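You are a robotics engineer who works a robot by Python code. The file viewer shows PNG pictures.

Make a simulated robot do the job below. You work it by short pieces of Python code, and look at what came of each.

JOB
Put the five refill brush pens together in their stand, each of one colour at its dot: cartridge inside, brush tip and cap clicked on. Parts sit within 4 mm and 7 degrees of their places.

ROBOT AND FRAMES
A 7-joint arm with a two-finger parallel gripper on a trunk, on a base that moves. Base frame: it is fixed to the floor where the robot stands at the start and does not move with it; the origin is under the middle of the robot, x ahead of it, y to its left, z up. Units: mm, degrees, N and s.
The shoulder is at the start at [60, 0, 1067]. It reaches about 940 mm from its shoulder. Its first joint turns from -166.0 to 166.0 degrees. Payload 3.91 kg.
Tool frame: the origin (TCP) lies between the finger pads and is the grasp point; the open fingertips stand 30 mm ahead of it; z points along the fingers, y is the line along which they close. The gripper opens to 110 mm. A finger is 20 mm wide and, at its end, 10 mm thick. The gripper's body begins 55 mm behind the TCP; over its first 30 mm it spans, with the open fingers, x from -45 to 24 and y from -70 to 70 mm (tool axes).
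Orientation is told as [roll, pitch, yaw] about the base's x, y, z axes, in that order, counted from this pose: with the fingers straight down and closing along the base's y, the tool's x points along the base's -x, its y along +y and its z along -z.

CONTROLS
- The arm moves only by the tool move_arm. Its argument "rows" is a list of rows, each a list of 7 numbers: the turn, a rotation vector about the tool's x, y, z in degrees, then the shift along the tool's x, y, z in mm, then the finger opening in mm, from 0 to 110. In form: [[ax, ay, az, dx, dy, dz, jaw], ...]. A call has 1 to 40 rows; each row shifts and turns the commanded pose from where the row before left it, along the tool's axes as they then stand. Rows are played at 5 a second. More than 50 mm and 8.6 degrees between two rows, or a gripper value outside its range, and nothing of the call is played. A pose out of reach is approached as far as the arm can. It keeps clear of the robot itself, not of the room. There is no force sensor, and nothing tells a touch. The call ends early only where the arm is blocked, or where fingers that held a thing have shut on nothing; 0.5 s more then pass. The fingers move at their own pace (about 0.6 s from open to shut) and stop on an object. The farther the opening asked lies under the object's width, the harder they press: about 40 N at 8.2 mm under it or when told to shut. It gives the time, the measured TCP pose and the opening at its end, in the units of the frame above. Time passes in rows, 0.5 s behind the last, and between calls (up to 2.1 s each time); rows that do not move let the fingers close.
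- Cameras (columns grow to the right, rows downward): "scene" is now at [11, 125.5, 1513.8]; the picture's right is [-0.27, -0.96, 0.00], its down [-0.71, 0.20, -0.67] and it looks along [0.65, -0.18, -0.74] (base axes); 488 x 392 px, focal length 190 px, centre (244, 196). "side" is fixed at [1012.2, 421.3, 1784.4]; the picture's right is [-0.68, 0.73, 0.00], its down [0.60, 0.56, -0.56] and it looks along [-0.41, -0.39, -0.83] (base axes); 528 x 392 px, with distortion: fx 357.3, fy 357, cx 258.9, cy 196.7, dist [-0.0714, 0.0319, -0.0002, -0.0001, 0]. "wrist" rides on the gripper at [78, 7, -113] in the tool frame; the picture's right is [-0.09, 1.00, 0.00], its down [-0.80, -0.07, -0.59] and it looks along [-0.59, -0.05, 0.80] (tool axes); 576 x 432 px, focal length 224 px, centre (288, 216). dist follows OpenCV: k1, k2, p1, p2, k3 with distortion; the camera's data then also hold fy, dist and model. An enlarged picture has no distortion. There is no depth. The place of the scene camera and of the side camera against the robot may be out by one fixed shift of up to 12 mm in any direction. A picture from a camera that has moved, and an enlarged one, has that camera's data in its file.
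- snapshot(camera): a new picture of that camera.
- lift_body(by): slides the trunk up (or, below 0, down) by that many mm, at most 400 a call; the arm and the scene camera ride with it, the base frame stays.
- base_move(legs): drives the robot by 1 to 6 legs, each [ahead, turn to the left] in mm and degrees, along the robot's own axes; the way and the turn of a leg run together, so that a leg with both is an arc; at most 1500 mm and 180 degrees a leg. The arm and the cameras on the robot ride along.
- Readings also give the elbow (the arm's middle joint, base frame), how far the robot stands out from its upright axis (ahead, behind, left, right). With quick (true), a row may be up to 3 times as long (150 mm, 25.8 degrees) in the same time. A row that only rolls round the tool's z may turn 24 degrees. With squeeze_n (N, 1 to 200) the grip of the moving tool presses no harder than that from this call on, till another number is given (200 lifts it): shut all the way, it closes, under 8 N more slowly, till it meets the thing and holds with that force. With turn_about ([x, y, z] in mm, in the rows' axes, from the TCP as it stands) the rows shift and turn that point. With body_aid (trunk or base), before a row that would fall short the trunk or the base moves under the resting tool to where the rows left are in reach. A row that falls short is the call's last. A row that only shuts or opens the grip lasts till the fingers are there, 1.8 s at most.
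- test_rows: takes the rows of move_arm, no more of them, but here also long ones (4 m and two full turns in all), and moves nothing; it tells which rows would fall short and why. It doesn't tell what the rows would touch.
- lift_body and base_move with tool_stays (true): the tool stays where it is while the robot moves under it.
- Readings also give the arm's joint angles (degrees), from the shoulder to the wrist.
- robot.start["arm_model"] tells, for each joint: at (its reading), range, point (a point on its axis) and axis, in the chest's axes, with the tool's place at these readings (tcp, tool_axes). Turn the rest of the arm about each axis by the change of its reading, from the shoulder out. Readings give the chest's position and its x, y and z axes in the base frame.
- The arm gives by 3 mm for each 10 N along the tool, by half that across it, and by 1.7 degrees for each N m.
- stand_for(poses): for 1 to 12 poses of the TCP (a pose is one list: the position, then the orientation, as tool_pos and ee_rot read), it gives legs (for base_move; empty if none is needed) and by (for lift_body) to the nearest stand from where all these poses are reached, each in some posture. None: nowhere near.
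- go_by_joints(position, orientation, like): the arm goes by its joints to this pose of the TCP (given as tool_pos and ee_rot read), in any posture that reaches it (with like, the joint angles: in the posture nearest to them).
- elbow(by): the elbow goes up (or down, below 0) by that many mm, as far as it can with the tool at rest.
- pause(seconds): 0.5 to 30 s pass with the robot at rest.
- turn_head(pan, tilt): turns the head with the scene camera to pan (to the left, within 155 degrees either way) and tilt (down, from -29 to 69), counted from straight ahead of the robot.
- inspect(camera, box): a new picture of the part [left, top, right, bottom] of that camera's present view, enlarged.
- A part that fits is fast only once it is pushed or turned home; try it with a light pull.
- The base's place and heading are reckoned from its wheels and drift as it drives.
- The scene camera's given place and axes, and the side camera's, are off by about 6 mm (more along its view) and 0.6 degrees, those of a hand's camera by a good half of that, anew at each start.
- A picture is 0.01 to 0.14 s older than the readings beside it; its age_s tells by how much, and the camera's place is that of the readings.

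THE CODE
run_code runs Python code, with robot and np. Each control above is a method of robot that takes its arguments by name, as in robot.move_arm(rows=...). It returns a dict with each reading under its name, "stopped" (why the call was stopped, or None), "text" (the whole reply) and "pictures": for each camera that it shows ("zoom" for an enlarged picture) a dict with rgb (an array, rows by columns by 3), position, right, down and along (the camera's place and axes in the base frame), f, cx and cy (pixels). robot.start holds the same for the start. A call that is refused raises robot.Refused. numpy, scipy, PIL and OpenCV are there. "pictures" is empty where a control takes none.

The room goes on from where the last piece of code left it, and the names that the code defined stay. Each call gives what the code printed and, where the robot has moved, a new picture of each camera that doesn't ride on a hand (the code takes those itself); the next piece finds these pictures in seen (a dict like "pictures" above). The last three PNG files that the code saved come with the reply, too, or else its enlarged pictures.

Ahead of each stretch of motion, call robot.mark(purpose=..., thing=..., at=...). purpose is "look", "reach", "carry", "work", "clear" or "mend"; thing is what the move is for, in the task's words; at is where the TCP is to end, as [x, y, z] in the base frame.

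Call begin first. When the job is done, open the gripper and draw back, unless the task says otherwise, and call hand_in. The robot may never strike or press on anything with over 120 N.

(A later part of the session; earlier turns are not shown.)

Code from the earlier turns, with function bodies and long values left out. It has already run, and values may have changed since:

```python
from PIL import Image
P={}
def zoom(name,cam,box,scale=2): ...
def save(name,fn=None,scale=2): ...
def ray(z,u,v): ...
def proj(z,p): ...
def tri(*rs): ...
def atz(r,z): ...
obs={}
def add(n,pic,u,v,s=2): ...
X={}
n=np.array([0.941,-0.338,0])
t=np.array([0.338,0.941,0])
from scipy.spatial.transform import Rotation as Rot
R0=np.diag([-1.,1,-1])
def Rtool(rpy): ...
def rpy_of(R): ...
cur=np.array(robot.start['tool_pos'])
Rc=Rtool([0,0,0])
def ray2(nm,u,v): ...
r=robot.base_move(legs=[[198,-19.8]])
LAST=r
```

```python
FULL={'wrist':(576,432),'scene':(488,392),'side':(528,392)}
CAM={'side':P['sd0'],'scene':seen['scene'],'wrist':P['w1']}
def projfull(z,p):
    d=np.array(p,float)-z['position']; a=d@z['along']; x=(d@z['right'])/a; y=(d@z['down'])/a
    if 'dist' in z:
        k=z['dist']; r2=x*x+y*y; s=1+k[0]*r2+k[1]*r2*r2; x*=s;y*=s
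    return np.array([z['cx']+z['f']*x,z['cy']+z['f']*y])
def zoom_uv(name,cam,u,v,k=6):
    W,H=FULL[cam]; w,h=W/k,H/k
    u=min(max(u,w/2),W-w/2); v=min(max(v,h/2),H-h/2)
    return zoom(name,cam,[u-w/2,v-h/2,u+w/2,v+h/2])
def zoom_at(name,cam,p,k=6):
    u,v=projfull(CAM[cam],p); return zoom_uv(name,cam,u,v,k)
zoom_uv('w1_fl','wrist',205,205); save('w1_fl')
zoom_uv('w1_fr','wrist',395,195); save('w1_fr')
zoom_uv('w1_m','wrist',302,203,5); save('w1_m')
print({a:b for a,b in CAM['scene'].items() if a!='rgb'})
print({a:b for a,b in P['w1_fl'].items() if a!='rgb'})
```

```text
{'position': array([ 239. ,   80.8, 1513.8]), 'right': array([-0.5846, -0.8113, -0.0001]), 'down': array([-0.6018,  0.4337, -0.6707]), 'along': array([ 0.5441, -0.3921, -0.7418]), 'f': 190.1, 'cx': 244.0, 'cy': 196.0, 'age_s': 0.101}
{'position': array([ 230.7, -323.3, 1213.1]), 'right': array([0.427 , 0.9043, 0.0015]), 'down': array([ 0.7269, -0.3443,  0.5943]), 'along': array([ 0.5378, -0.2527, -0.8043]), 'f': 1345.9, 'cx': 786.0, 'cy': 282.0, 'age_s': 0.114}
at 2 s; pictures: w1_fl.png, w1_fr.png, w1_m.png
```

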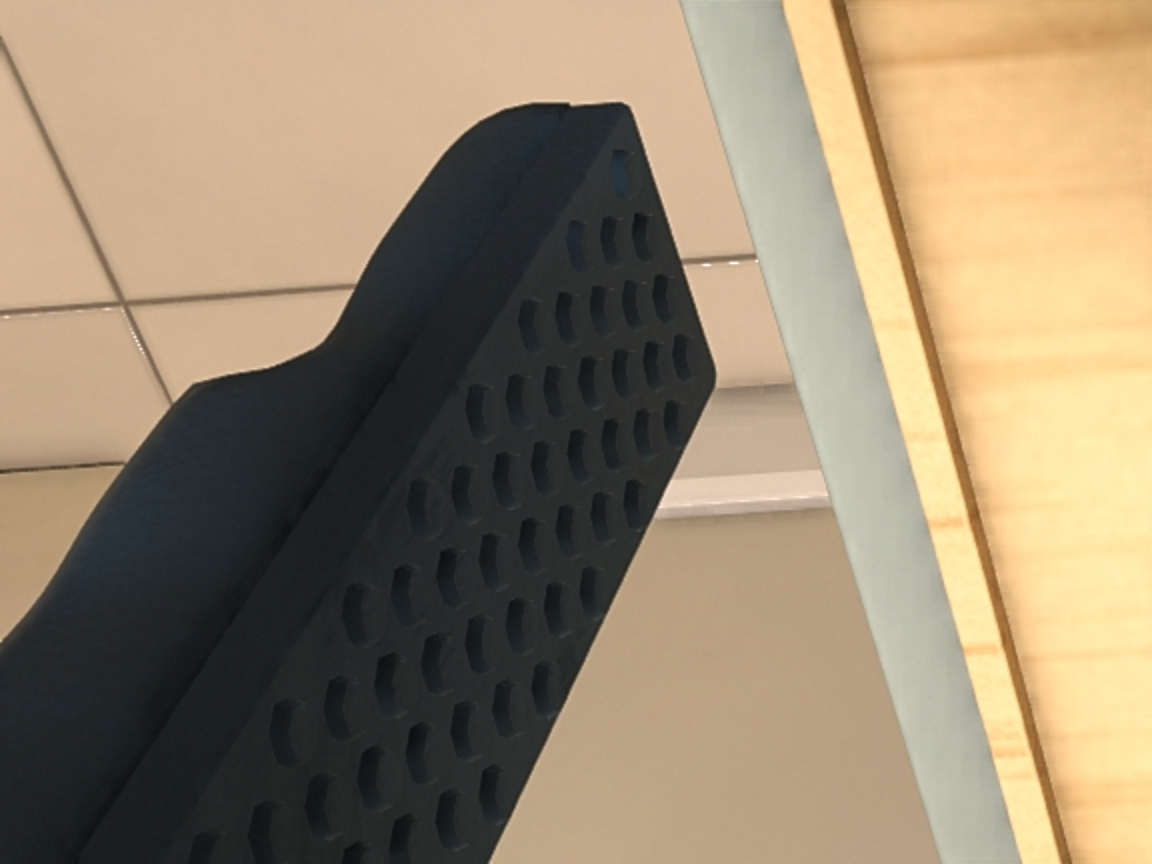

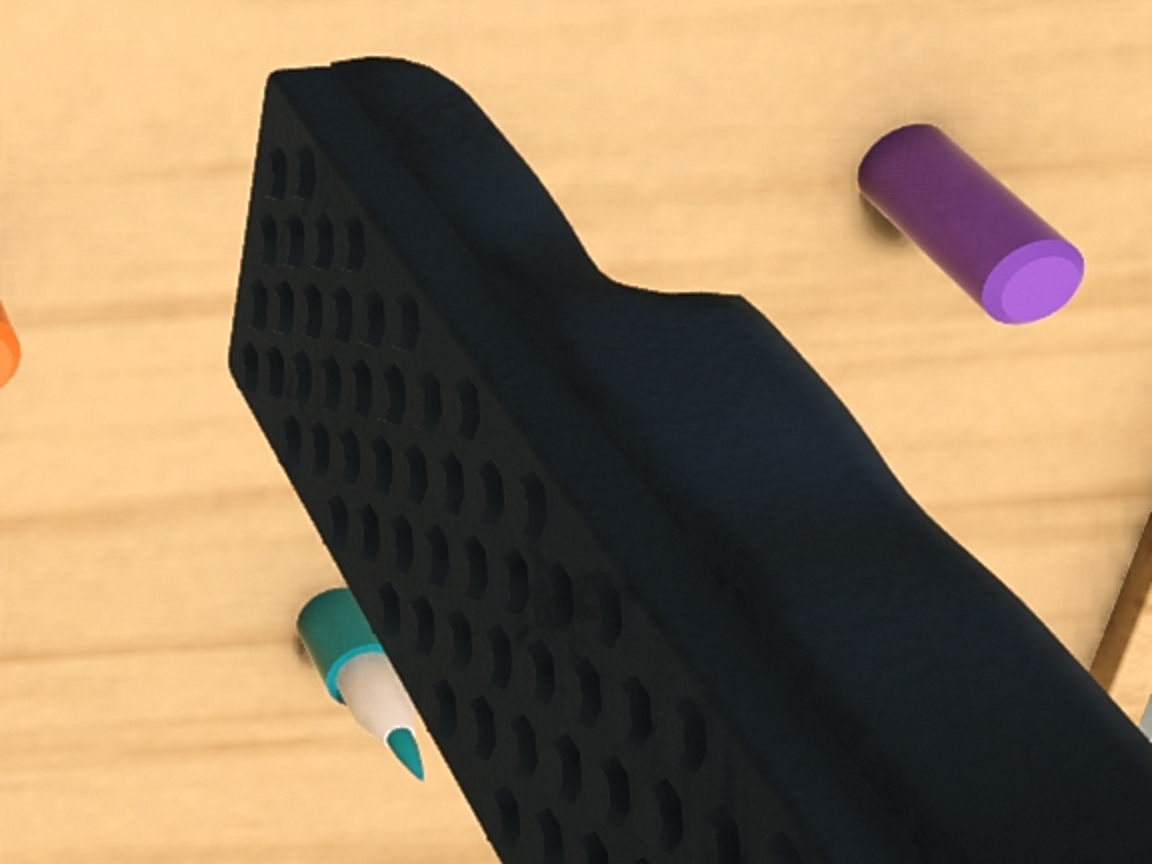

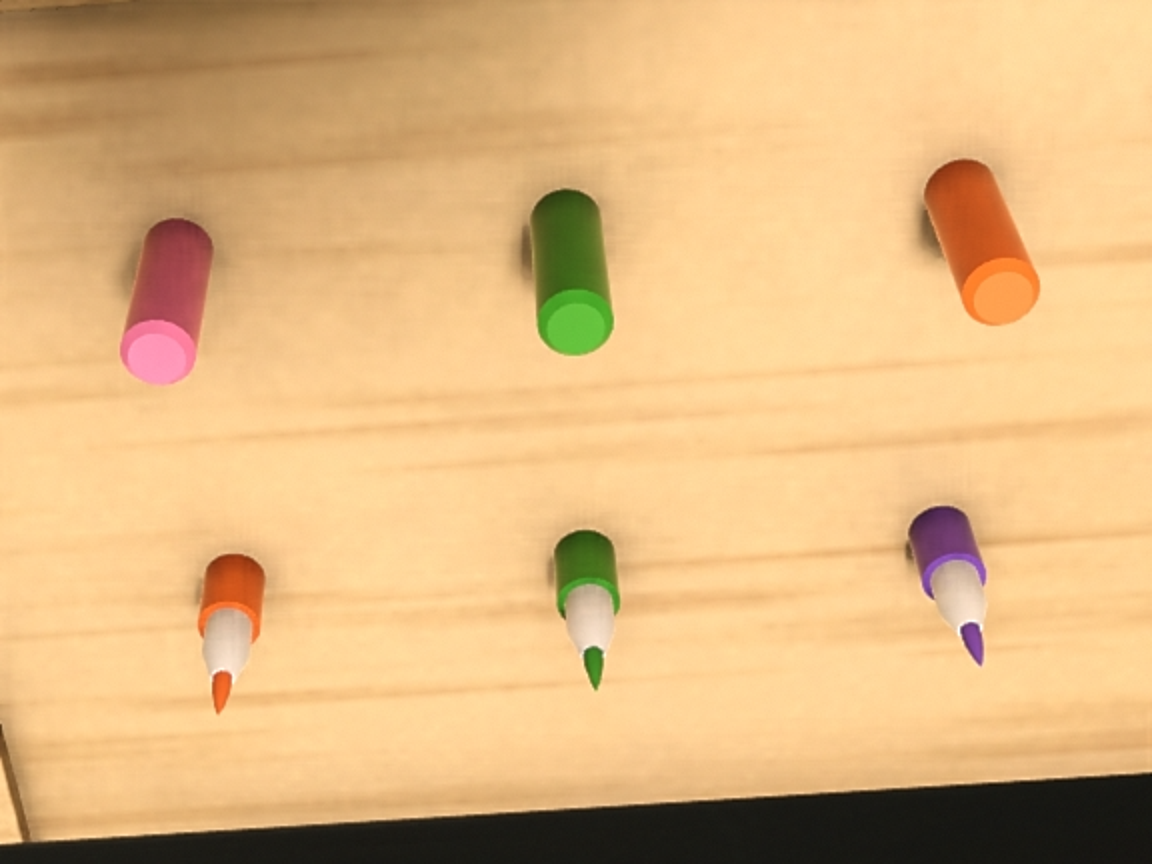

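```python
zoom_uv('s1_a','scene',267,189,6); save('s1_a')
zoom_uv('s1_b','scene',286,225,5.5); save('s1_b')
zoom_uv('s1_s','scene',128,266,6); save('s1_s')
```

```text
at 2 s; pictures: s1_a.png, s1_b.png, s1_s.png
```

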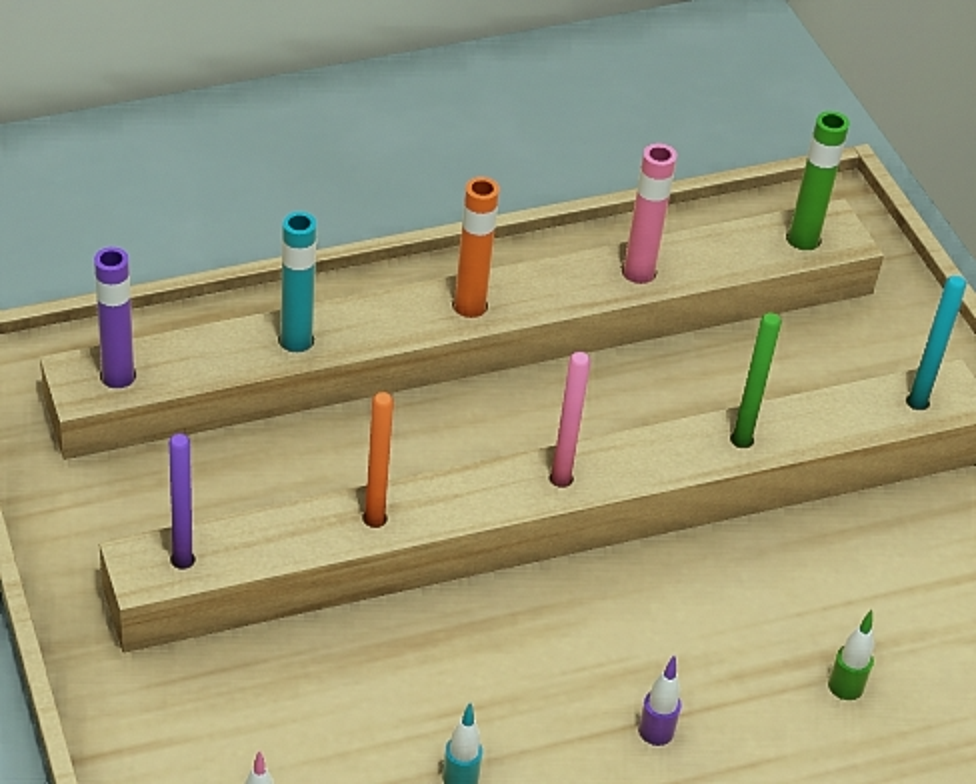

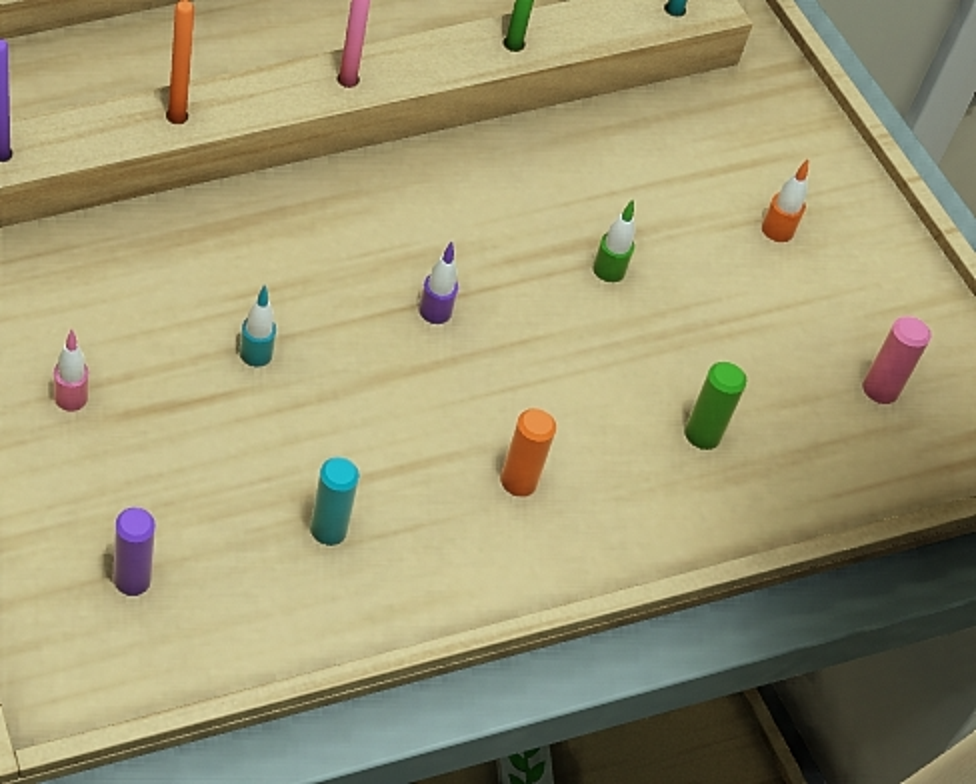

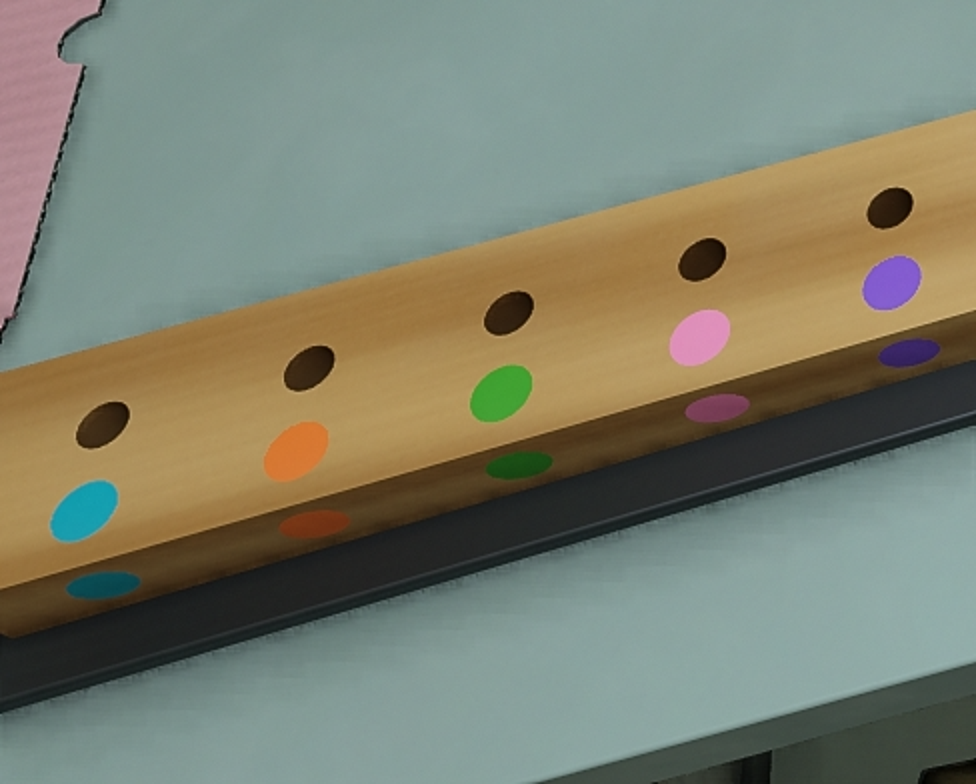

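```python
def Rcam(z):
    M=np.array([z['right'],z['down'],z['along']],float).T
    U,_,Vt=np.linalg.svd(M); return U@Vt
MR=R0.T@Rcam(P['w0']); Mp=np.array([77.6,6.9,-113.0])
def toolpose(z):
    R=Rcam(z)@MR.T; return np.array(z['position'])-R@Mp,R
LOG=[]
def look(r=None):
    CAM['wrist']=robot.snapshot(camera='wrist')['pictures']['wrist']
    return toolpose(CAM['wrist'])
def polyline(pts,rad):
    pts=[np.array(p,float) for p in pts]
    out=[pts[0]]
    for i in range(1,len(pts)-1):
        a,b,c=pts[i-1],pts[i],pts[i+1]
        la,lc=np.linalg.norm(b-a),np.linalg.norm(c-b)
        rr=rad[i-1] if hasattr(rad,'__len__') else rad
        ra,rc=(rr if hasattr(rr,'__len__') else (rr,rr))
        ra=min(ra,la*(1 if i==1 else .5)); rc=min(rc,lc*(1 if i==len(pts)-2 else .5))
        p0=b+(a-b)/max(la,1e-9)*ra; p2=b+(c-b)/max(lc,1e-9)*rc
        for s in np.linspace(0,1,25): out.append((1-s)**2*p0+2*s*(1-s)*b+s*s*p2)
    out.append(pts[-1]); return np.array(out)
def sample(line,vmax=46,v0=8,v1=6,acc=11):
    seg=np.linalg.norm(np.diff(line,axis=0),axis=1); S=np.r_[0,np.cumsum(seg)]; L=S[-1]
    s=np.linspace(0,L,600)
    v=np.minimum(vmax,np.minimum(np.sqrt(v0**2+2*acc*s),np.sqrt(v1**2+2*acc*(L-s))))
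    T=np.r_[0,np.cumsum(np.diff(s)/((v[1:]+v[:-1])/2))]
    N=max(1,int(np.ceil(T[-1])))
    ss=np.interp(np.linspace(0,T[-1],N+1)[1:],T,s)
    return np.array([np.interp(ss,S,line[:,k]) for k in range(3)]).T, ss/max(L,1e-9)
def mkrows(p,R,ps,Rs,js):
    rows=[]
    for q,Q,j in zip(ps,Rs,js):
        rows.append([*Rot.from_matrix(R.T@Q).as_rotvec(degrees=True).tolist(),*(R.T@(q-p)).tolist(),float(j)]); p,R=q,Q
    return rows
CMD=dict(zip('pR',toolpose(P['w1']))); CMD['j']=110
def play(ps,Rs,js,**kw):
    global LAST
    rows=mkrows(CMD['p'],CMD['R'],ps,Rs,js)
    r=robot.move_arm(rows=rows,**kw); LAST=r
    CMD.update(p=np.array(ps[-1]),R=Rs[-1],j=js[-1])
    p,R=look(); LOG.append((CMD['p'].copy(),CMD['R'].copy(),p,R,r['tool_pos'],r['ee_rot']))
    print('rows',len(rows),'stopped',r['stopped'],'| cmd',CMD['p'].round(2),'cam',p.round(2),'err',(p-CMD['p']).round(2),'rpy',rpy_of(R).round(2),'| read',r['tool_pos'],r['ee_rot'],'open',r['opening'],'t',r['clock'])
    return r
def plan(pts,rad=30,R=None,jaw=None,start=None,jspan=(0,1),rspan=(0,1),**kw):
    p0,Ra,j0=start or (CMD['p'],CMD['R'],CMD['j'])
    ps,f=sample(polyline([p0]+list(pts),rad),**kw)
    R=Ra if R is None else R; jaw=j0 if jaw is None else jaw
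    rv=Rot.from_matrix(Ra.T@R).as_rotvec()
    fr=np.clip((f-rspan[0])/(rspan[1]-rspan[0]),0,1); fj=np.clip((f-jspan[0])/(jspan[1]-jspan[0]),0,1)
    return list(ps),[Ra@Rot.from_rotvec(rv*s).as_matrix() for s in fr],[j0+(jaw-j0)*s for s in fj]
np.set_printoptions(precision=2,suppress=True,linewidth=170)
print(CMD['p'],rpy_of(CMD['R']))
RT=Rtool([0,0,-20])
robot.mark(purpose='reach',thing='purple pen barrel',at=[640,-300,1045])
r=play(*plan([[640,-300,1045]],R=RT,jaw=60))
print(r['text']); print(r['pictures'].keys())
P['w2']=CAM['wrist']; save('w2')
```

```text
[ 301.28 -356.31 1100.11] [  0.09  -0.01 -20.11]
rows 11 stopped None | cmd [ 640. -300. 1045.] cam [ 641.31 -298.47 1046.79] err [1.31 1.53 1.79] rpy [ -0.28  -0.12 -19.96] | read [641.7, -298.7, 1048.5] [-0.2, -0.2, -20.0] open 59.1 t 5.1
clock: 5.1
tool_pos: [641.7, -298.7, 1048.5]
ee_rot: [-0.2, -0.2, -20.0]
opening: 59.1
joint angles: [-6.8, 19.6, -21.9, 105.3, 8.4, 56.6, -18.7]
elbow: [394.0, -107.4, 1412.1]
joints allow a turn about the tool's z of: [240.0, -170.0]
trunk travel left (down, up): [-512.0, 98.0]
robot x, y, heading: [181.6, -30.7, -20.1]
stands out: [573.0, 257.0, 258.0, 258.0]
chest position: [185.8, -34.3, 1067.9]
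chest axes: [[0.9384, -0.3456, -0.0001], [0.3456, 0.9384, 0.0], [0.0001, 0.0, 1.0]]
head pan, tilt: [-15.6, 47.9]
dict_keys([])
at 5 s; pictures: scene, side, w2.png
```

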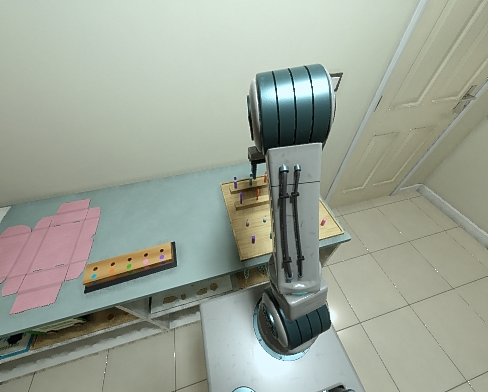

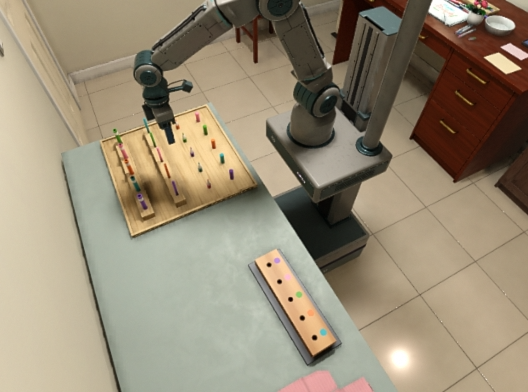

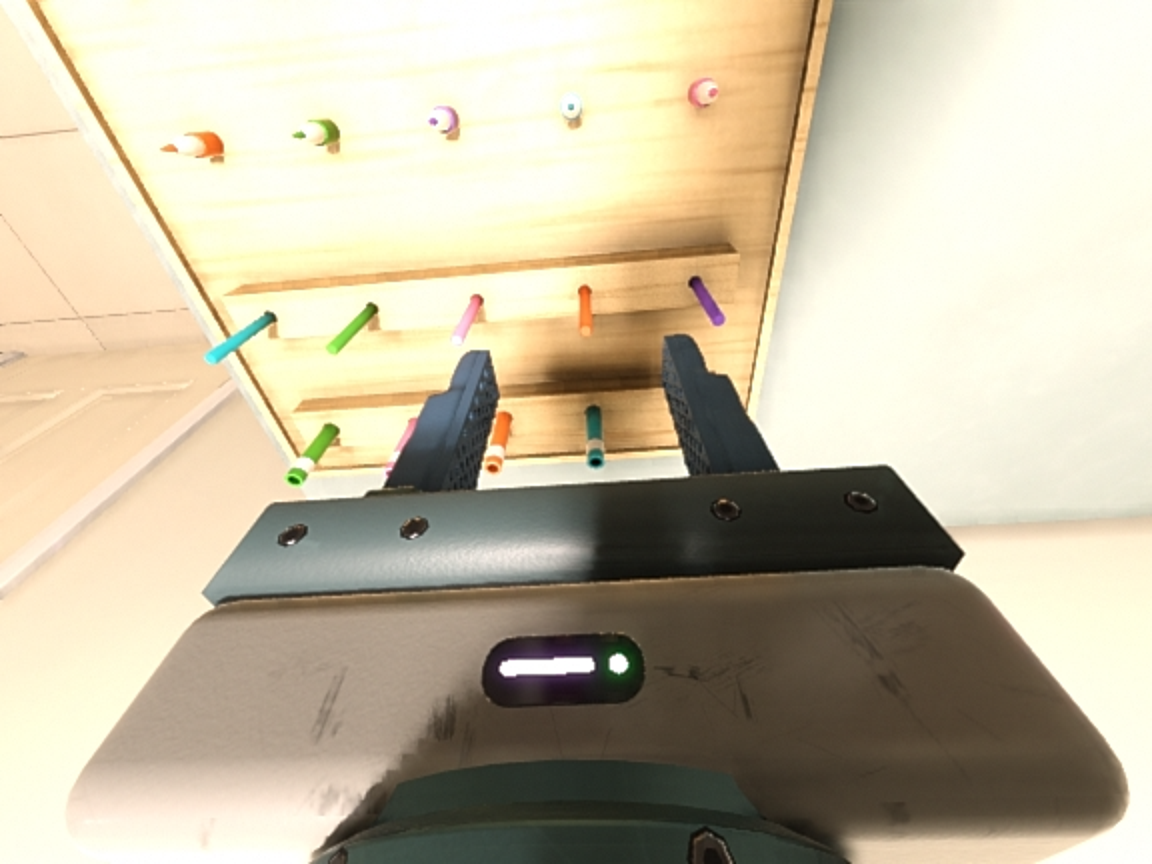

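```python
p,R=look(); print(p,rpy_of(R)); CAM['scene']=seen['scene']; print(CAM['scene']['position'],CAM['scene']['along']*1000)
zoom_uv('w2_a','wrist',155,68,3.2); save('w2_a')
zoom_uv('w2_b','wrist',320,50,5); save('w2_b')
zoom_uv('w2_c','wrist',296,188,3.8); save('w2_c')
zoom_uv('w2_d','wrist',150,200,4.5)
```

```text
[ 641.31 -298.47 1046.79] [ -0.28  -0.12 -19.96]
[ 239.6   80.6 1513.8] [ 543.5 -392.6 -741.9]
at 5 s; pictures: w2_a.png, w2_b.png, w2_c.png
```

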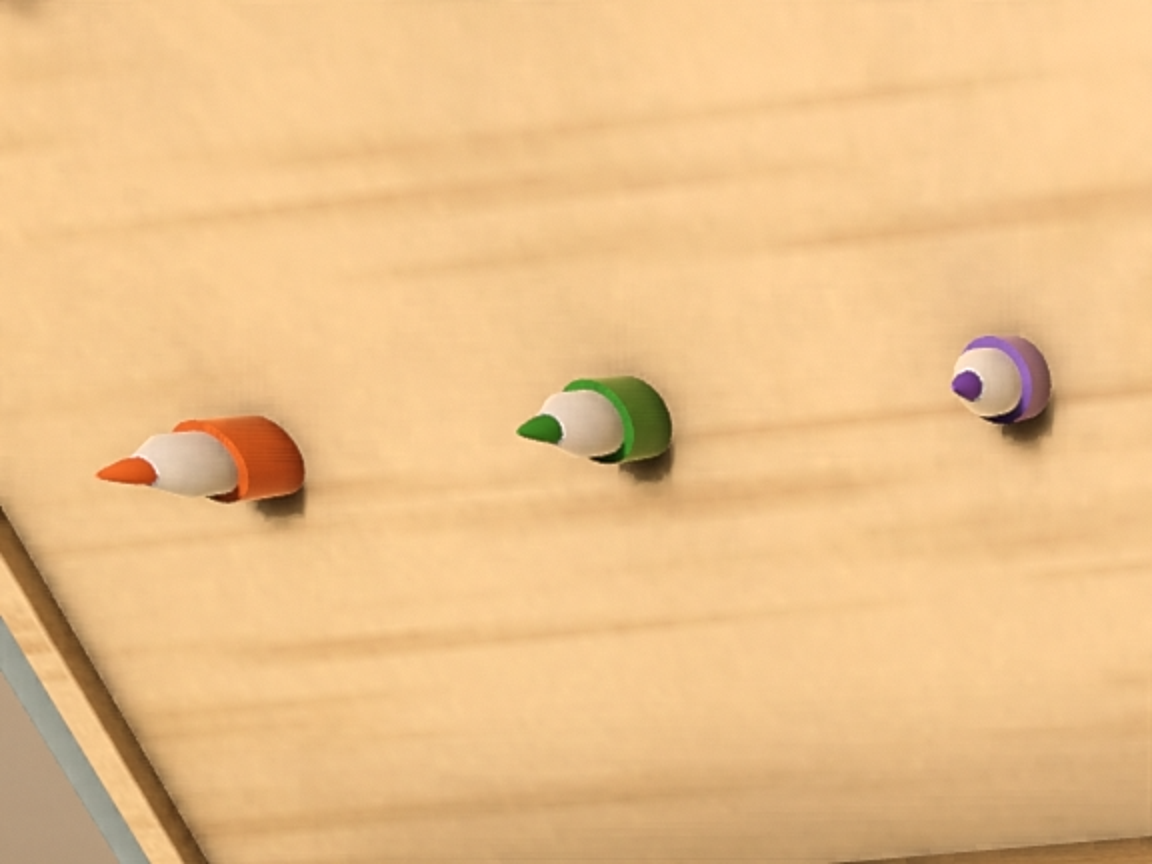

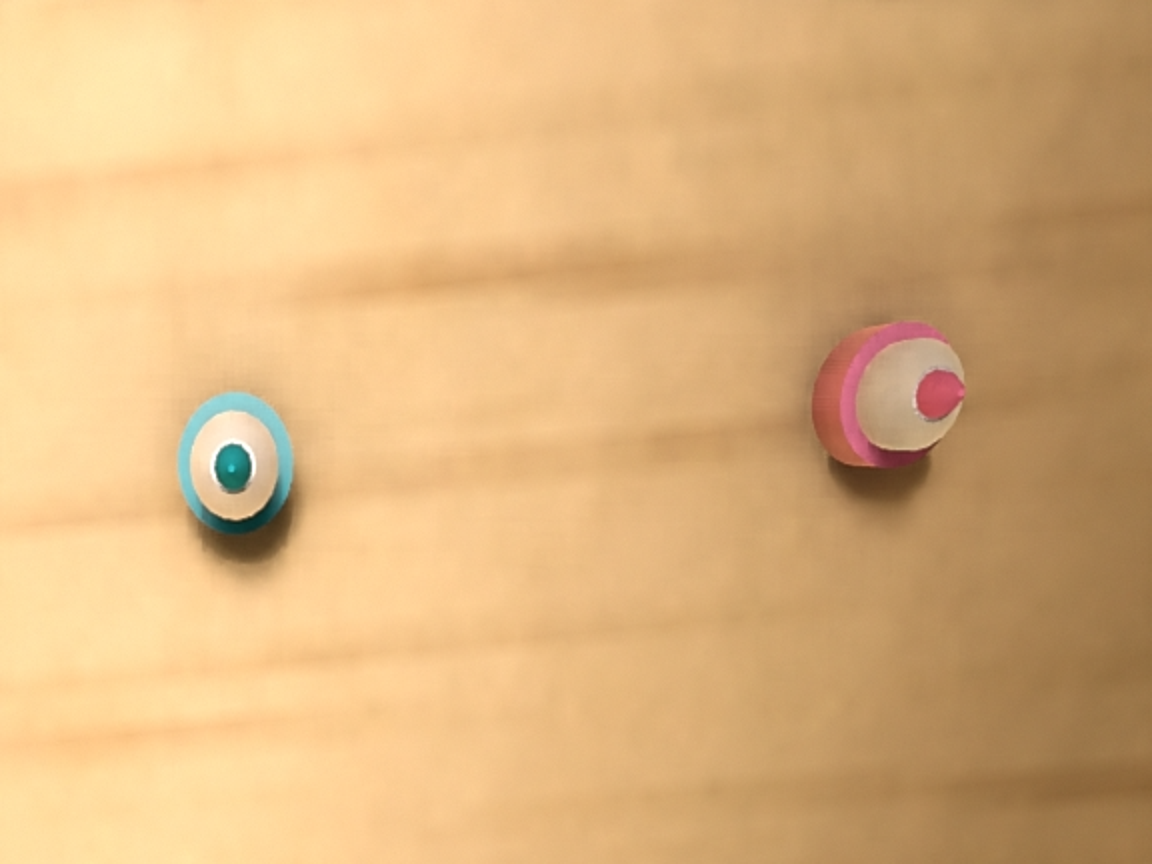

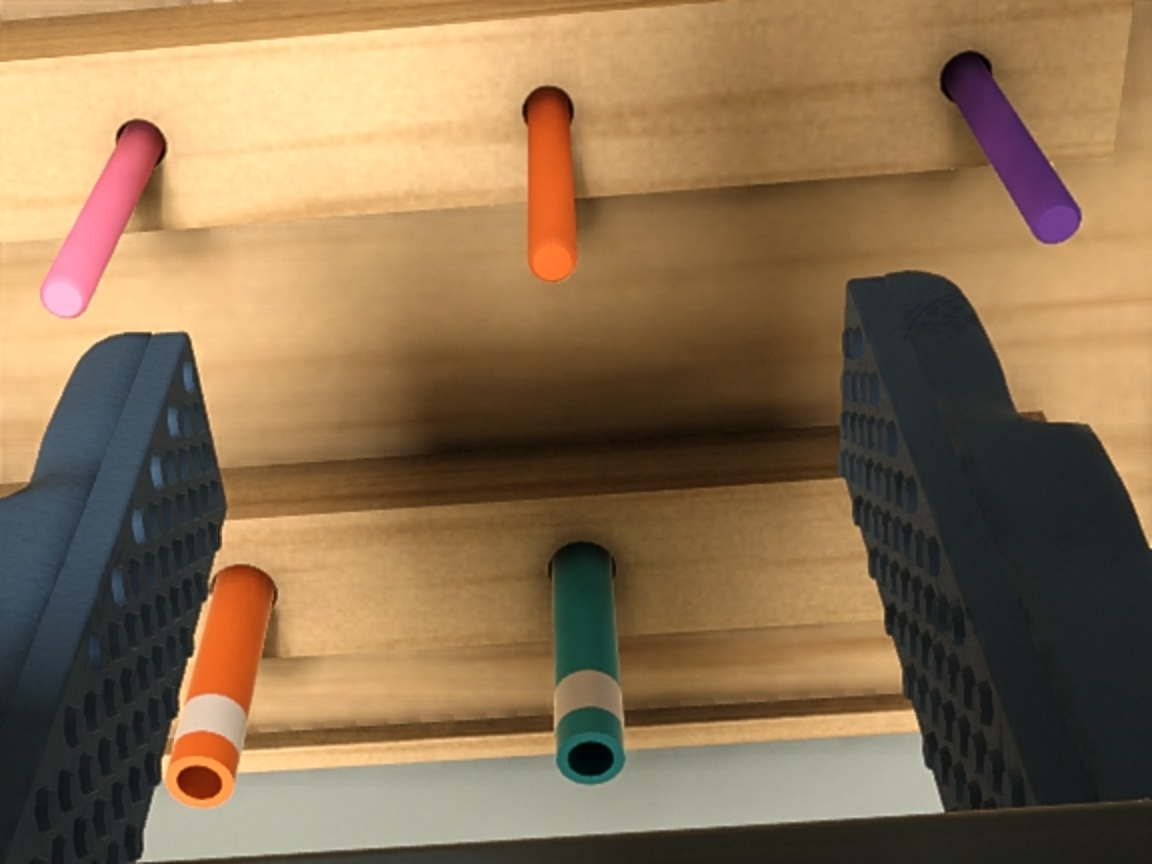

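```python
save('w2_d')
```

```text
at 5 s; pictures: w2_d.png
```

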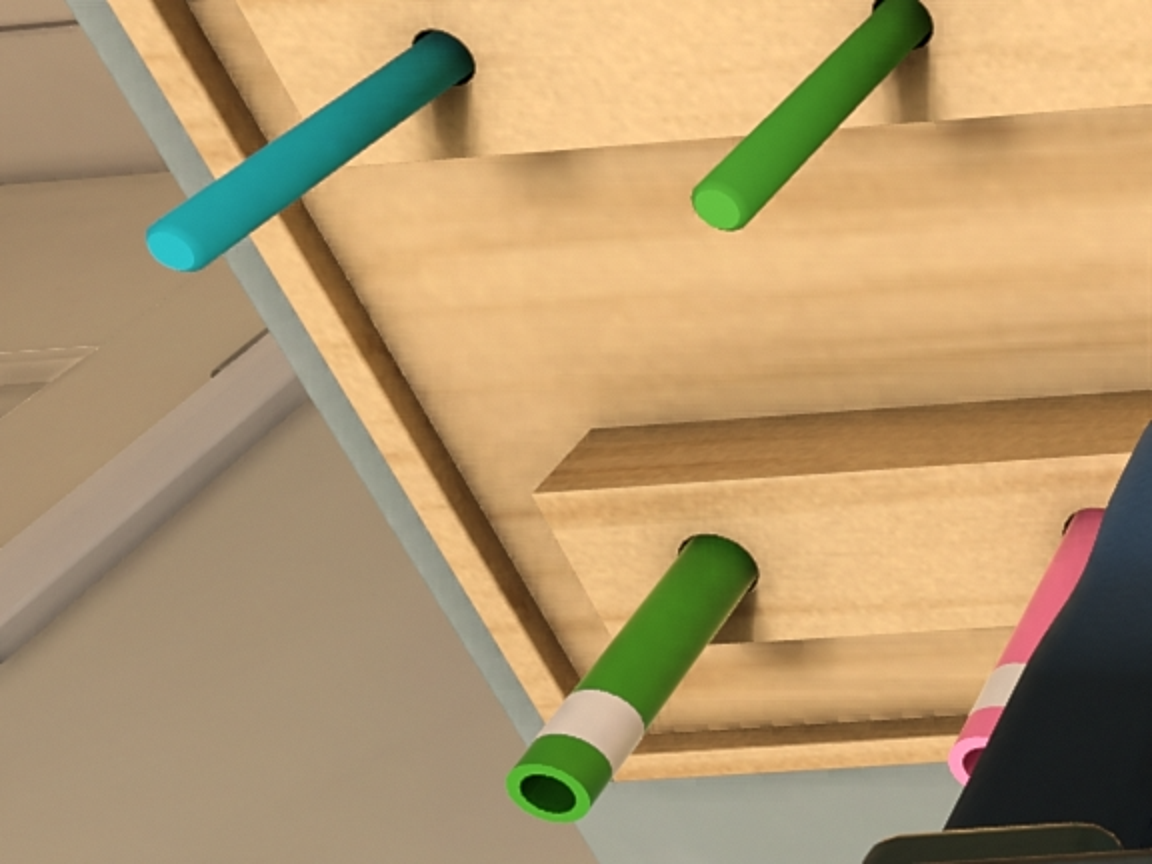

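```python
from scipy.optimize import least_squares
for nme,pic,u,v in [
 ('cap_purple','w1_fr',1038,288),('tip_teal','w1_fr',422,779),('cap_pink','w1_m',156.5,358.5),('cap_green','w1_m',576,328),('cap_orange','w1_m',1003.5,297),('tip_orange','w1_m',218,714),('tip_green','w1_m',596,690),('tip_purple','w1_m',980,665),
 ('bar_purple','s1_a',111.5,259),('bar_teal','s1_a',299.5,222.5),('bar_orange','s1_a',482.5,188),('bar_pink','s1_a',660,154),('bar_green','s1_a',832.5,121),
 ('car_purple','s1_a',179,441),('car_orange','s1_a',383,399),('car_pink','s1_a',580.5,358),('car_green','s1_a',771.5,319),('car_teal','s1_a',957,281.5),
 ('tip_pink','s1_b',71,330),('tip_teal','s1_b',264,285),('tip_purple','s1_b',451,242),('tip_green','s1_b',632,200),('tip_orange','s1_b',807,160),
 ('cap_purple','s1_b',135.5,522),('cap_teal','s1_b',340,471.5),('cap_orange','s1_b',537,423),('cap_green','s1_b',728,375.5),('cap_pink','s1_b',912,330.5),
 ('hole_teal','s1_s',103,425),('hole_orange','s1_s',309,368),('hole_green','s1_s',509,313),('hole_pink','s1_s',702.5,259.5),('hole_purple','s1_s',890,208),
 ('dot_teal','s1_s',84.5,511.5),('dot_orange','s1_s',296,451.5),('dot_green','s1_s',501.5,393.5),('dot_pink','s1_s',700,337.5),('dot_purple','s1_s',892,283),
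 ('tip_orange','w2_a',96,475),('tip_green','w2_a',517,431),('tip_purple','w2_a',952,385),('tip_teal','w2_b',231.5,468),('tip_pink','w2_b',962,393),
 ('car_pink','w2_c',63.5,298.5),('car_orange','w2_c',552.5,262),('car_purple','w2_c',1059,224),('bar_orange','w2_c',199.5,781.5),('bar_teal','w2_c',591,758),
 ('car_teal','w2_d',171,251),('car_green','w2_d',717,208.5),('bar_green','w2_d',548,793.5)]:
    add(nme,pic,u,v)
def group(z):
    p=np.array(z['position'])
    if p[2]>1700: return 'side'
    if p[2]>1450: return 'scene0' if p[0]<100 else 'scene'
    return 'wrist'
FING=[('w1_fl',629,102,1,-1,110),('w1_fl',718,377,-1,-1,110),('w1_fr',269,72,1,1,110),('w1_fr',228,368,-1,1,110),
      ('w2_c',188,332,1,-1,None),('w2_c',228,510,-1,-1,None),('w2_c',847,280,1,1,None),('w2_c',838,467,-1,1,None)]
CAL={g:np.zeros(6) for g in ('side','scene0','scene','wrist')}
def cpose(z,c=None,e=None):
    c=CAL[group(z)] if c is None else c
    if e is not None: c=c+e
    if '_R' not in z: z['_R']=Rcam(z)
    R=z['_R']; return np.array(z['position'])+R@c[:3], R@Rot.from_rotvec(np.radians(c[3:])).as_matrix()
X['cap_pink']=np.array([421,-464,845.])
def bundle(verbose=True):
    names=[k for k in obs if len(obs[k])>1 and k.split('_')[0] in('bar','car','tip','cap','hole','dot')]
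    G=list(CAL); kinds=['bar','car','tip','cap','hole','dot']
    wk=sorted({tuple(P[p]['position']) for k in names for p,_,_ in obs[k] if group(P[p])=='wrist'})
    pics=sorted({p for k in names for p,_,_ in obs[k]})
    x0=np.r_[np.concatenate([CAL[g] for g in G]),np.zeros(6*len(wk)),np.concatenate([X[k] for k in names]),10,59.5]
    def unpack(x):
        c={g:x[6*i:6*i+6] for i,g in enumerate(G)}; o=6*len(G)
        e={w:x[o+6*i:o+6*i+6] for i,w in enumerate(wk)}; o+=6*len(wk)
        return c,e,{k:x[o+3*i:o+3*i+3] for i,k in enumerate(names)}
    def res(x,show=False):
        c,e,Y=unpack(x); out=[]
        cp={p:cpose(P[p],c[group(P[p])],e.get(tuple(P[p]['position']))) for p in pics}
        for k in names:
            for p,u,v in obs[k]:
                o,R=cp[p]; q=R.T@(Y[k]-o); z=P[p]
                d=np.array([z['cx']+z['f']*q[0]/q[2]-u,z['cy']+z['f']*q[1]/q[2]-v]); out+=list(d/0.4)
                if show and np.abs(d).max()>0.8: print(k,p,d)
        if show: print('rms px',np.sqrt(np.mean(np.square(out)))*0.4)
        o=Mp+MR@c['wrist'][:3]; R=MR@Rot.from_rotvec(np.radians(c['wrist'][3:])).as_matrix()
        for p,u,v,sx,sy,op in FING:
            q=R.T@(np.array([sx*x[-2],sy*(op or x[-1])/2,30])-o); z=P[p]
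            d=np.array([z['cx']+z['f']*q[0]/q[2]-u/2,z['cy']+z['f']*q[1]/q[2]-v/2]); out+=list(d/1.0)
            if show: print('finger',d)
        for kd in kinds:
            zs=np.array([Y[k][2] for k in names if k.startswith(kd)]); out+=list((zs-zs.mean())/0.15)
        for g in G: out+=list(c[g]/(np.array([4,4,5,.4,.4,.4]) if g=='wrist' else np.array([10,10,12,.6,.6,.6])))
        for w in wk: out+=list(e[w]/np.array([.3,.3,.3,.05,.05,.05]))
        out.append((x[-2]-10)/0.5)
        return np.array(out)
    s=least_squares(res,x0,loss='soft_l1',f_scale=2)
    c,e,Y=unpack(s.x); CAL.update(c); X.update(Y)
    if verbose:
        res(s.x,True); print(c); print(e); print(s.x[-2:])
        for k in names: print(k,Y[k])
bundle()
```

```text
rms px 0.18556751514940106
finger [-0.53  0.33]
finger [0.3  0.88]
finger [-0.1 -0.2]
finger [-0.21  0.26]
finger [ 0.41 -0.18]
finger [ 0.04 -0.55]
finger [-0.5  -0.02]
finger [ 1.08 -1.34]
{'side': array([ 2.15, -0.01,  1.68,  0.44, -0.16,  0.47]), 'scene0': array([  3.44,  -2.13, -15.07,  -0.53,  -0.28,   0.22]), 'scene': array([  4.26,  -0.5 , -13.69,  -0.4 ,  -0.46,   0.02]), 'wrist': array([-0.41, -0.25,  1.87, -0.31, -0.02, -0.26])}
{(np.float64(230.7), np.float64(-323.3), np.float64(1213.1)): array([-0.08,  0.05,  0.06, -0.04, -0.02, -0.01]), (np.float64(570.7), np.float64(-264.9), np.float64(1159.6)): array([ 0.08, -0.05, -0.04,  0.03,  0.01,  0.04])}
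[ 9.57 59.61]
hole_purple [686.53 152.07 837.52]
hole_pink [704.31 207.24 837.51]
hole_green [722.03 262.29 837.54]
hole_orange [739.77 317.44 837.53]
hole_teal [757.46 372.45 837.53]
dot_purple [660.83 160.34 837.8 ]
dot_pink [678.53 215.45 837.79]
dot_green [696.34 270.58 837.77]
dot_orange [714.13 325.78 837.76]
dot_teal [731.78 380.82 837.76]
bar_purple [ 807.32 -272.96  897.59]
bar_teal [ 779.97 -347.94  897.62]
bar_orange [ 752.46 -423.06  897.59]
bar_pink [ 724.89 -498.26  897.62]
bar_green [ 697.56 -573.51  897.61]
car_purple [ 704.51 -234.99  902.93]
car_orange [ 676.97 -310.18  902.92]
car_pink [ 649.36 -385.18  902.91]
car_green [ 621.78 -460.5   902.94]
car_teal [ 594.3  -535.8   902.98]
tip_pink [ 601.38 -197.42  853.19]
tip_teal [ 573.82 -272.38  853.19]
tip_purple [ 546.03 -347.42  853.27]
tip_green [ 518.59 -422.47  853.24]
tip_orange [ 491.   -497.61  853.22]
cap_purple [ 521.81 -167.98  847.38]
cap_teal [ 494.12 -243.04  847.34]
cap_orange [ 466.66 -317.95  847.32]
cap_green [ 438.99 -393.07  847.28]
cap_pink [ 411.31 -468.3   847.3 ]
at 5 s; pictures: none, as the robot has not moved
```

```python
from scipy.ndimage import map_coordinates, gaussian_filter
from PIL import ImageDraw
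def cproj(z,pts):
    o,R=cpose(z); q=(np.atleast_2d(pts)-o)@R
    return np.c_[z['cx']+z['f']*q[:,0]/q[:,2], z['cy']+z['f']*q[:,1]/q[:,2]]
def cray(z,u,v):
    o,R=cpose(z); d=R@np.array([(u-z['cx'])/z['f'],(v-z['cy'])/z['f'],1]); return o,d/np.linalg.norm(d)
def zoom_at(name,cam,p,k=6):
    z=CAM[cam]; o,R=cpose(z); q=(np.array(p)-o)@R; x,y=q[0]/q[2],q[1]/q[2]
    if 'dist' in z:
        kk=z['dist']; r2=x*x+y*y; s=1+kk[0]*r2+kk[1]*r2*r2; x*=s;y*=s
    return zoom_uv(name,cam,z['cx']+z['f']*x,z['cy']+z['f']*y,k)
def contour(z,c,a,els):
    o,R=cpose(z); a=np.array(a,float); a/=np.linalg.norm(a); A=[];B=[]
    w=o-c; w=w-a*(w@a); D=np.linalg.norm(w); e1=w/D; e2=np.cross(a,e1)
    for el in els:
        if el[0]=='c':
            _,h,r,t0,t1=el; th=np.radians(np.linspace(t0,t1,max(4,int(abs(t1-t0)/6))))
            f=lambda th:c+a*h+r*(np.cos(th)[:,None]*e1+np.sin(th)[:,None]*e2)
            A.append(f(th));B.append(f(th+1e-3))
        else:
            _,h0,h1,r=el[:4]; hs=np.linspace(h0,h1,14); th=np.arccos(min(1,r/D))
            for s in (el[4] if len(el)>4 else (1,-1)):
                pts=c+hs[:,None]*a+r*(np.cos(th)*e1+s*np.sin(th)*e2); A.append(pts);B.append(pts+a*0.01)
    A=cproj(z,np.vstack(A));B=cproj(z,np.vstack(B)); T=B-A; T/=np.linalg.norm(T,axis=1)[:,None]
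    return A,np.c_[T[:,1],-T[:,0]]
def edges(z,A,N,W):
    if '_g' not in z: z['_g']=gaussian_filter(z['rgb'].astype(np.float32),(0.7,0.7,0))
    im=z['_g']; s=np.arange(-W-1,W+1.01,0.25); T=np.c_[-N[:,1],N[:,0]]
    prof=0
    for k in (-1,0,1):
        Q=A[:,None,:]+k*T[:,None,:]+s[None,:,None]*N[:,None,:]-0.5
        prof=prof+np.stack([map_coordinates(im[...,ch],[Q[...,1],Q[...,0]],order=1,mode='nearest') for ch in range(3)],-1)/3
    g=np.linalg.norm(prof[:,6:]-prof[:,:-6],axis=2); sm=s[3:-3]
    i=g.argmax(1); gm=g.max(1); off=np.zeros(len(A))
    for k in range(len(A)):
        m=np.abs(sm-sm[i[k]])<=1.5; w=np.clip(g[k]-0.5*gm[k],0,None)*m; off[k]=(w*sm).sum()/max(w.sum(),1e-9)
    H,Wd=im.shape[:2]
    ok=(gm>7)&(i>0)&(i<len(sm)-1)&(A[:,0]>2)&(A[:,0]<Wd-2)&(A[:,1]>2)&(A[:,1]<H-2)
    return A+off[:,None]*N,ok
OV={}
def fit(pics,model,x0,sig=None,Ws=(8,4,2,1.5),quiet=False):
    x0=np.array(x0,float); x=x0.copy()
    sig=np.full(len(x),50.) if sig is None else np.array(sig,float)
    for W in Ws:
        E=[]
        for p in pics:
            A,N=contour(P[p],*model(x,p)); e,ok=edges(P[p],A,N,W); E.append((e,ok))
        def res(x):
            out=[]
            for p,(e,ok) in zip(pics,E):
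                A,N=contour(P[p],*model(x,p)); out.append(((e-A)*N).sum(1)[ok])
            return np.concatenate(out)
        fs=max(0.3,W/5)
        def rr(x):
            r=res(x); return np.r_[np.sign(r)*fs*np.sqrt(np.log1p((r/fs)**2)),(x-x0)/sig]
        x=least_squares(rr,x,x_scale=np.minimum(sig,1)).x
    r=res(x); tot=sum(len(ok) for e,ok in E)
    for p,(e,ok) in zip(pics,E): OV.setdefault(p,[]).append(contour(P[p],*model(x,p))[0])
    q=(np.abs(r)<0.6).sum()/tot
    if not quiet: print('  fit',x,'med|r| %.2f inl %.2f'%(np.median(np.abs(r)),q))
    fit.q=q
    return x
def ovl(p,scale=2):
    z=P[p]; im=Image.fromarray(z['rgb']); im=im.resize((int(im.width*scale),int(im.height*scale)),Image.BICUBIC); d=ImageDraw.Draw(im)
    for A in OV.get(p,[]):
        for u,v in A*scale-0.5: d.ellipse([u-1,v-1,u+1,v+1],fill=(255,255,0)) if scale>1.2 else d.point([round(u),round(v)],fill=(255,255,0))
    return im
def show(ps,fn='view',scale=1,cols=2):
    ims=[ovl(p,scale) for p in ps]; w=max(i.width for i in ims); h=max(i.height for i in ims); cols=min(cols,len(ims)); rows=-(-len(ims)//cols)
    out=Image.new('RGB',(w*cols,h*rows))
    for k,i in enumerate(ims): out.paste(i,(k%cols*w,k//cols*h))
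    out.save(fn+'.png')
UP=np.array([0,0,1.])
ax=lambda tx,ty:np.array([np.radians(tx),np.radians(ty),1])
print('barrel: xyz, tilt, ro, ri')
for c,pp in [('teal',['w2_c','sd_a','s1_a']),('green',['w2_d','sd_b','s1_a'])]:
    fit(pp,lambda x,p:(x[:3],ax(x[3],x[4]),[('c',0,x[6],0,354),('c',0,x[5],100,260),('s',-60,-25,x[5]),('s',-8,-1,x[5])]),[*X['bar_'+c],0,0,7,4.5],Ws=(3,2,1.5))
print('hole')
for c in ('purple','green','teal'):
    fit(['sd_s','s1_s','sc_s'],lambda x,p:(x[:3],UP,[('c',0,x[3],0,354)]),[*X['hole_'+c],7.4],Ws=(3,2,1.5))
print('cartridge')
for c,pp in [('orange',['w2_c','sd_a','s1_a']),('teal',['w2_d','sd_b','s1_a'])]:
    fit(pp,lambda x,p:(np.r_[x[:2],902.9],ax(x[2],x[3]),[('s',-60,-30,x[4]),('s',-30,-4,x[4])]),[*X['car_'+c][:2],0,0,4],Ws=(3,2,1.5))
print('tip: xy zbottom r h')
for c,pp in [('orange',['w1_m','w2_a','sd_d','s1_b']),('green',['w1_m','w2_a','sd_d','s1_b'])]:
    fit(pp,lambda x,p:(x[:3],UP,[('s',1,16,x[3]),('c',0,x[3],-80,80),('c',x[4],x[3],-110,110)]),[*X['tip_'+c][:2],807,7,18],Ws=(4,3,2,1.5))
print('cap: xy zbottom r h')
for c,pp in [('purple',['w1_fr','sd_c','s1_b']),('green',['w1_m','sd_d','s1_b'])]:
    fit(pp,lambda x,p:(x[:3],UP,[('s',1,36,x[3]),('c',0,x[3],-80,80),('c',x[4],x[3],-110,110)]),[*X['cap_'+c][:2],807,7.3,39],Ws=(4,3,2,1.5))
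show(['w1_m','w2_a','w2_c','w2_d'],scale=1.3)
```

```text
barrel: xyz, tilt, ro, ri
  fit [ 780.22 -348.24  897.78   -0.03    0.5     6.72    4.53] med|r| 0.09 inl 0.89
  fit [ 697.68 -573.37  898.3    -0.1     0.21    6.83    4.57] med|r| 0.27 inl 0.75
hole
  fit [686.38 152.09 837.47   7.06] med|r| 0.09 inl 1.00
  fit [721.92 262.32 837.4    7.09] med|r| 0.09 inl 1.00
  fit [757.43 372.5  837.38   7.1 ] med|r| 0.11 inl 1.00
cartridge
  fit [ 677.01 -310.39   -0.1     0.16    3.95] med|r| 0.07 inl 1.00
  fit [ 594.46 -535.53   -0.15   -0.18    3.93] med|r| 0.17 inl 0.76
tip: xy zbottom r h
  fit [ 491.61 -497.88  805.54    6.84   18.32] med|r| 0.50 inl 0.49
  fit [ 518.83 -422.91  804.71    6.61   19.71] med|r| 0.34 inl 0.58
cap: xy zbottom r h
  fit [ 521.54 -167.81  805.12    7.12   40.75] med|r| 0.31 inl 0.64
  fit [ 438.49 -392.75  805.43    7.14   40.31] med|r| 0.40 inl 0.57
at 5 s; pictures: view.png
```

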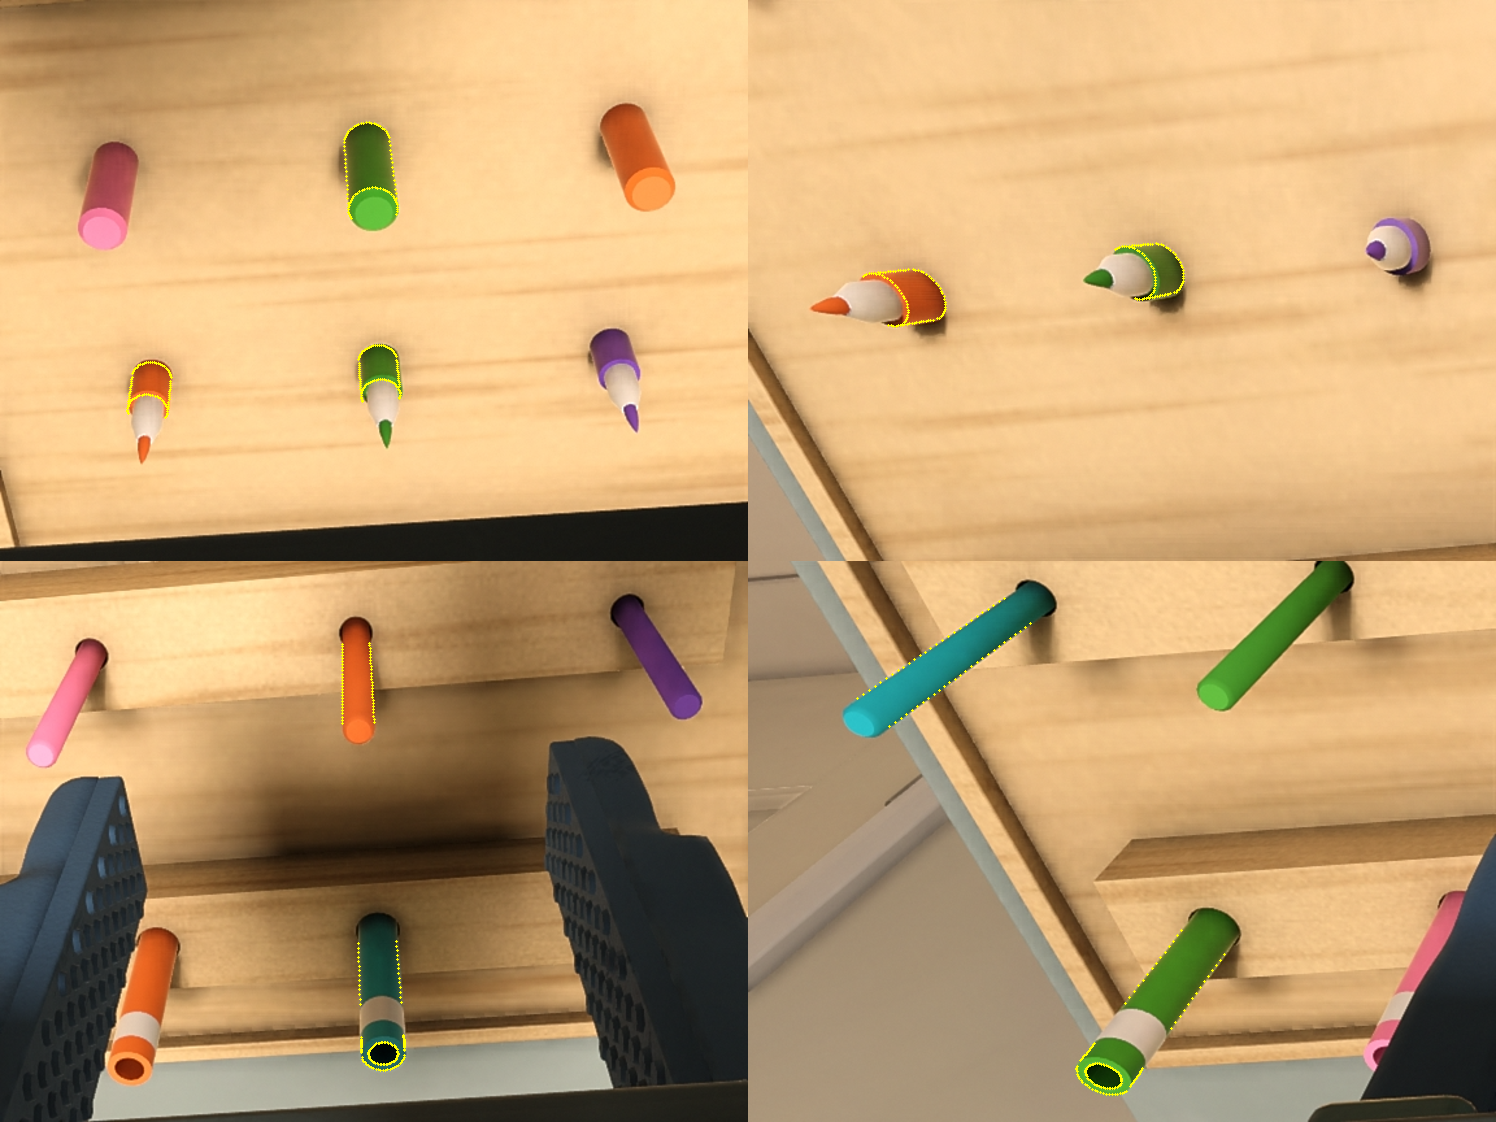

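```python
b=X['bar_purple']
robot.mark(purpose='reach',thing='purple pen barrel',at=[*b[:2].round(1).tolist(),895])
r=play(*plan([[*b[:2],985],[*b[:2],938]],rad=[(120,40)],jaw=36))
def tool_of(p):
    tp,R=toolpose(CAM['wrist']); return R.T@(np.array(p)-tp)
def barmodel(x,p): return (x[:3],ax(x[3],x[4]),[('c',0,4.55,0,354),('c',0,6.75,100,260),('s',-55,-25,6.75),('s',-8,-1,6.75)])
zoom_at('w3_a','wrist',b-[0,0,20],5)
x=fit(['w3_a'],barmodel,[*b,0,0],sig=[5,5,5,2,2],Ws=(10,5,2,1.5)); print(b,tool_of(x[:3]))
zoom_at('w3_b','wrist',X['bar_teal']-[0,0,20],5)
x2=fit(['w3_b'],barmodel,[*X['bar_teal'],0,0],sig=[5,5,5,2,2],Ws=(10,5,2,1.5)); print(X['bar_teal'])
zoom_at('w3_c','wrist',X['car_purple'],4); OV['w3_c']=[cproj(P['w3_c'],X['car_purple'])]
zoom_at('sd3','side',b+[0,0,10],6)
tp,R=toolpose(CAM['wrist']); OV['sd3']=[cproj(P['sd3'],[tp+R@[sx*9.6,sy*18,30] for sx in(1,-1) for sy in(1,-1)])]
show(['w3_a','w3_b','w3_c','sd3'],scale=1.3)
```

```text
rows 8 stopped None | cmd [ 807.32 -272.96  938.  ] cam [ 808.22 -270.5   940.  ] err [0.9  2.46 2.  ] rpy [ -0.2   -0.2  -20.14] | read [808.6, -270.7, 940.6] [-0.2, 0.0, -20.4] open 37.1 t 7.1
  fit [ 805.19 -271.72  903.06   -0.33    0.04] med|r| 0.16 inl 0.94
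[ 807.32 -272.96  897.59] [ 2.55 -2.06 36.93]
  fit [ 778.92 -345.35  901.67   -0.42    0.35] med|r| 0.11 inl 0.92
[ 779.97 -347.94  897.62]
at 7 s; pictures: scene, side, view.png
```

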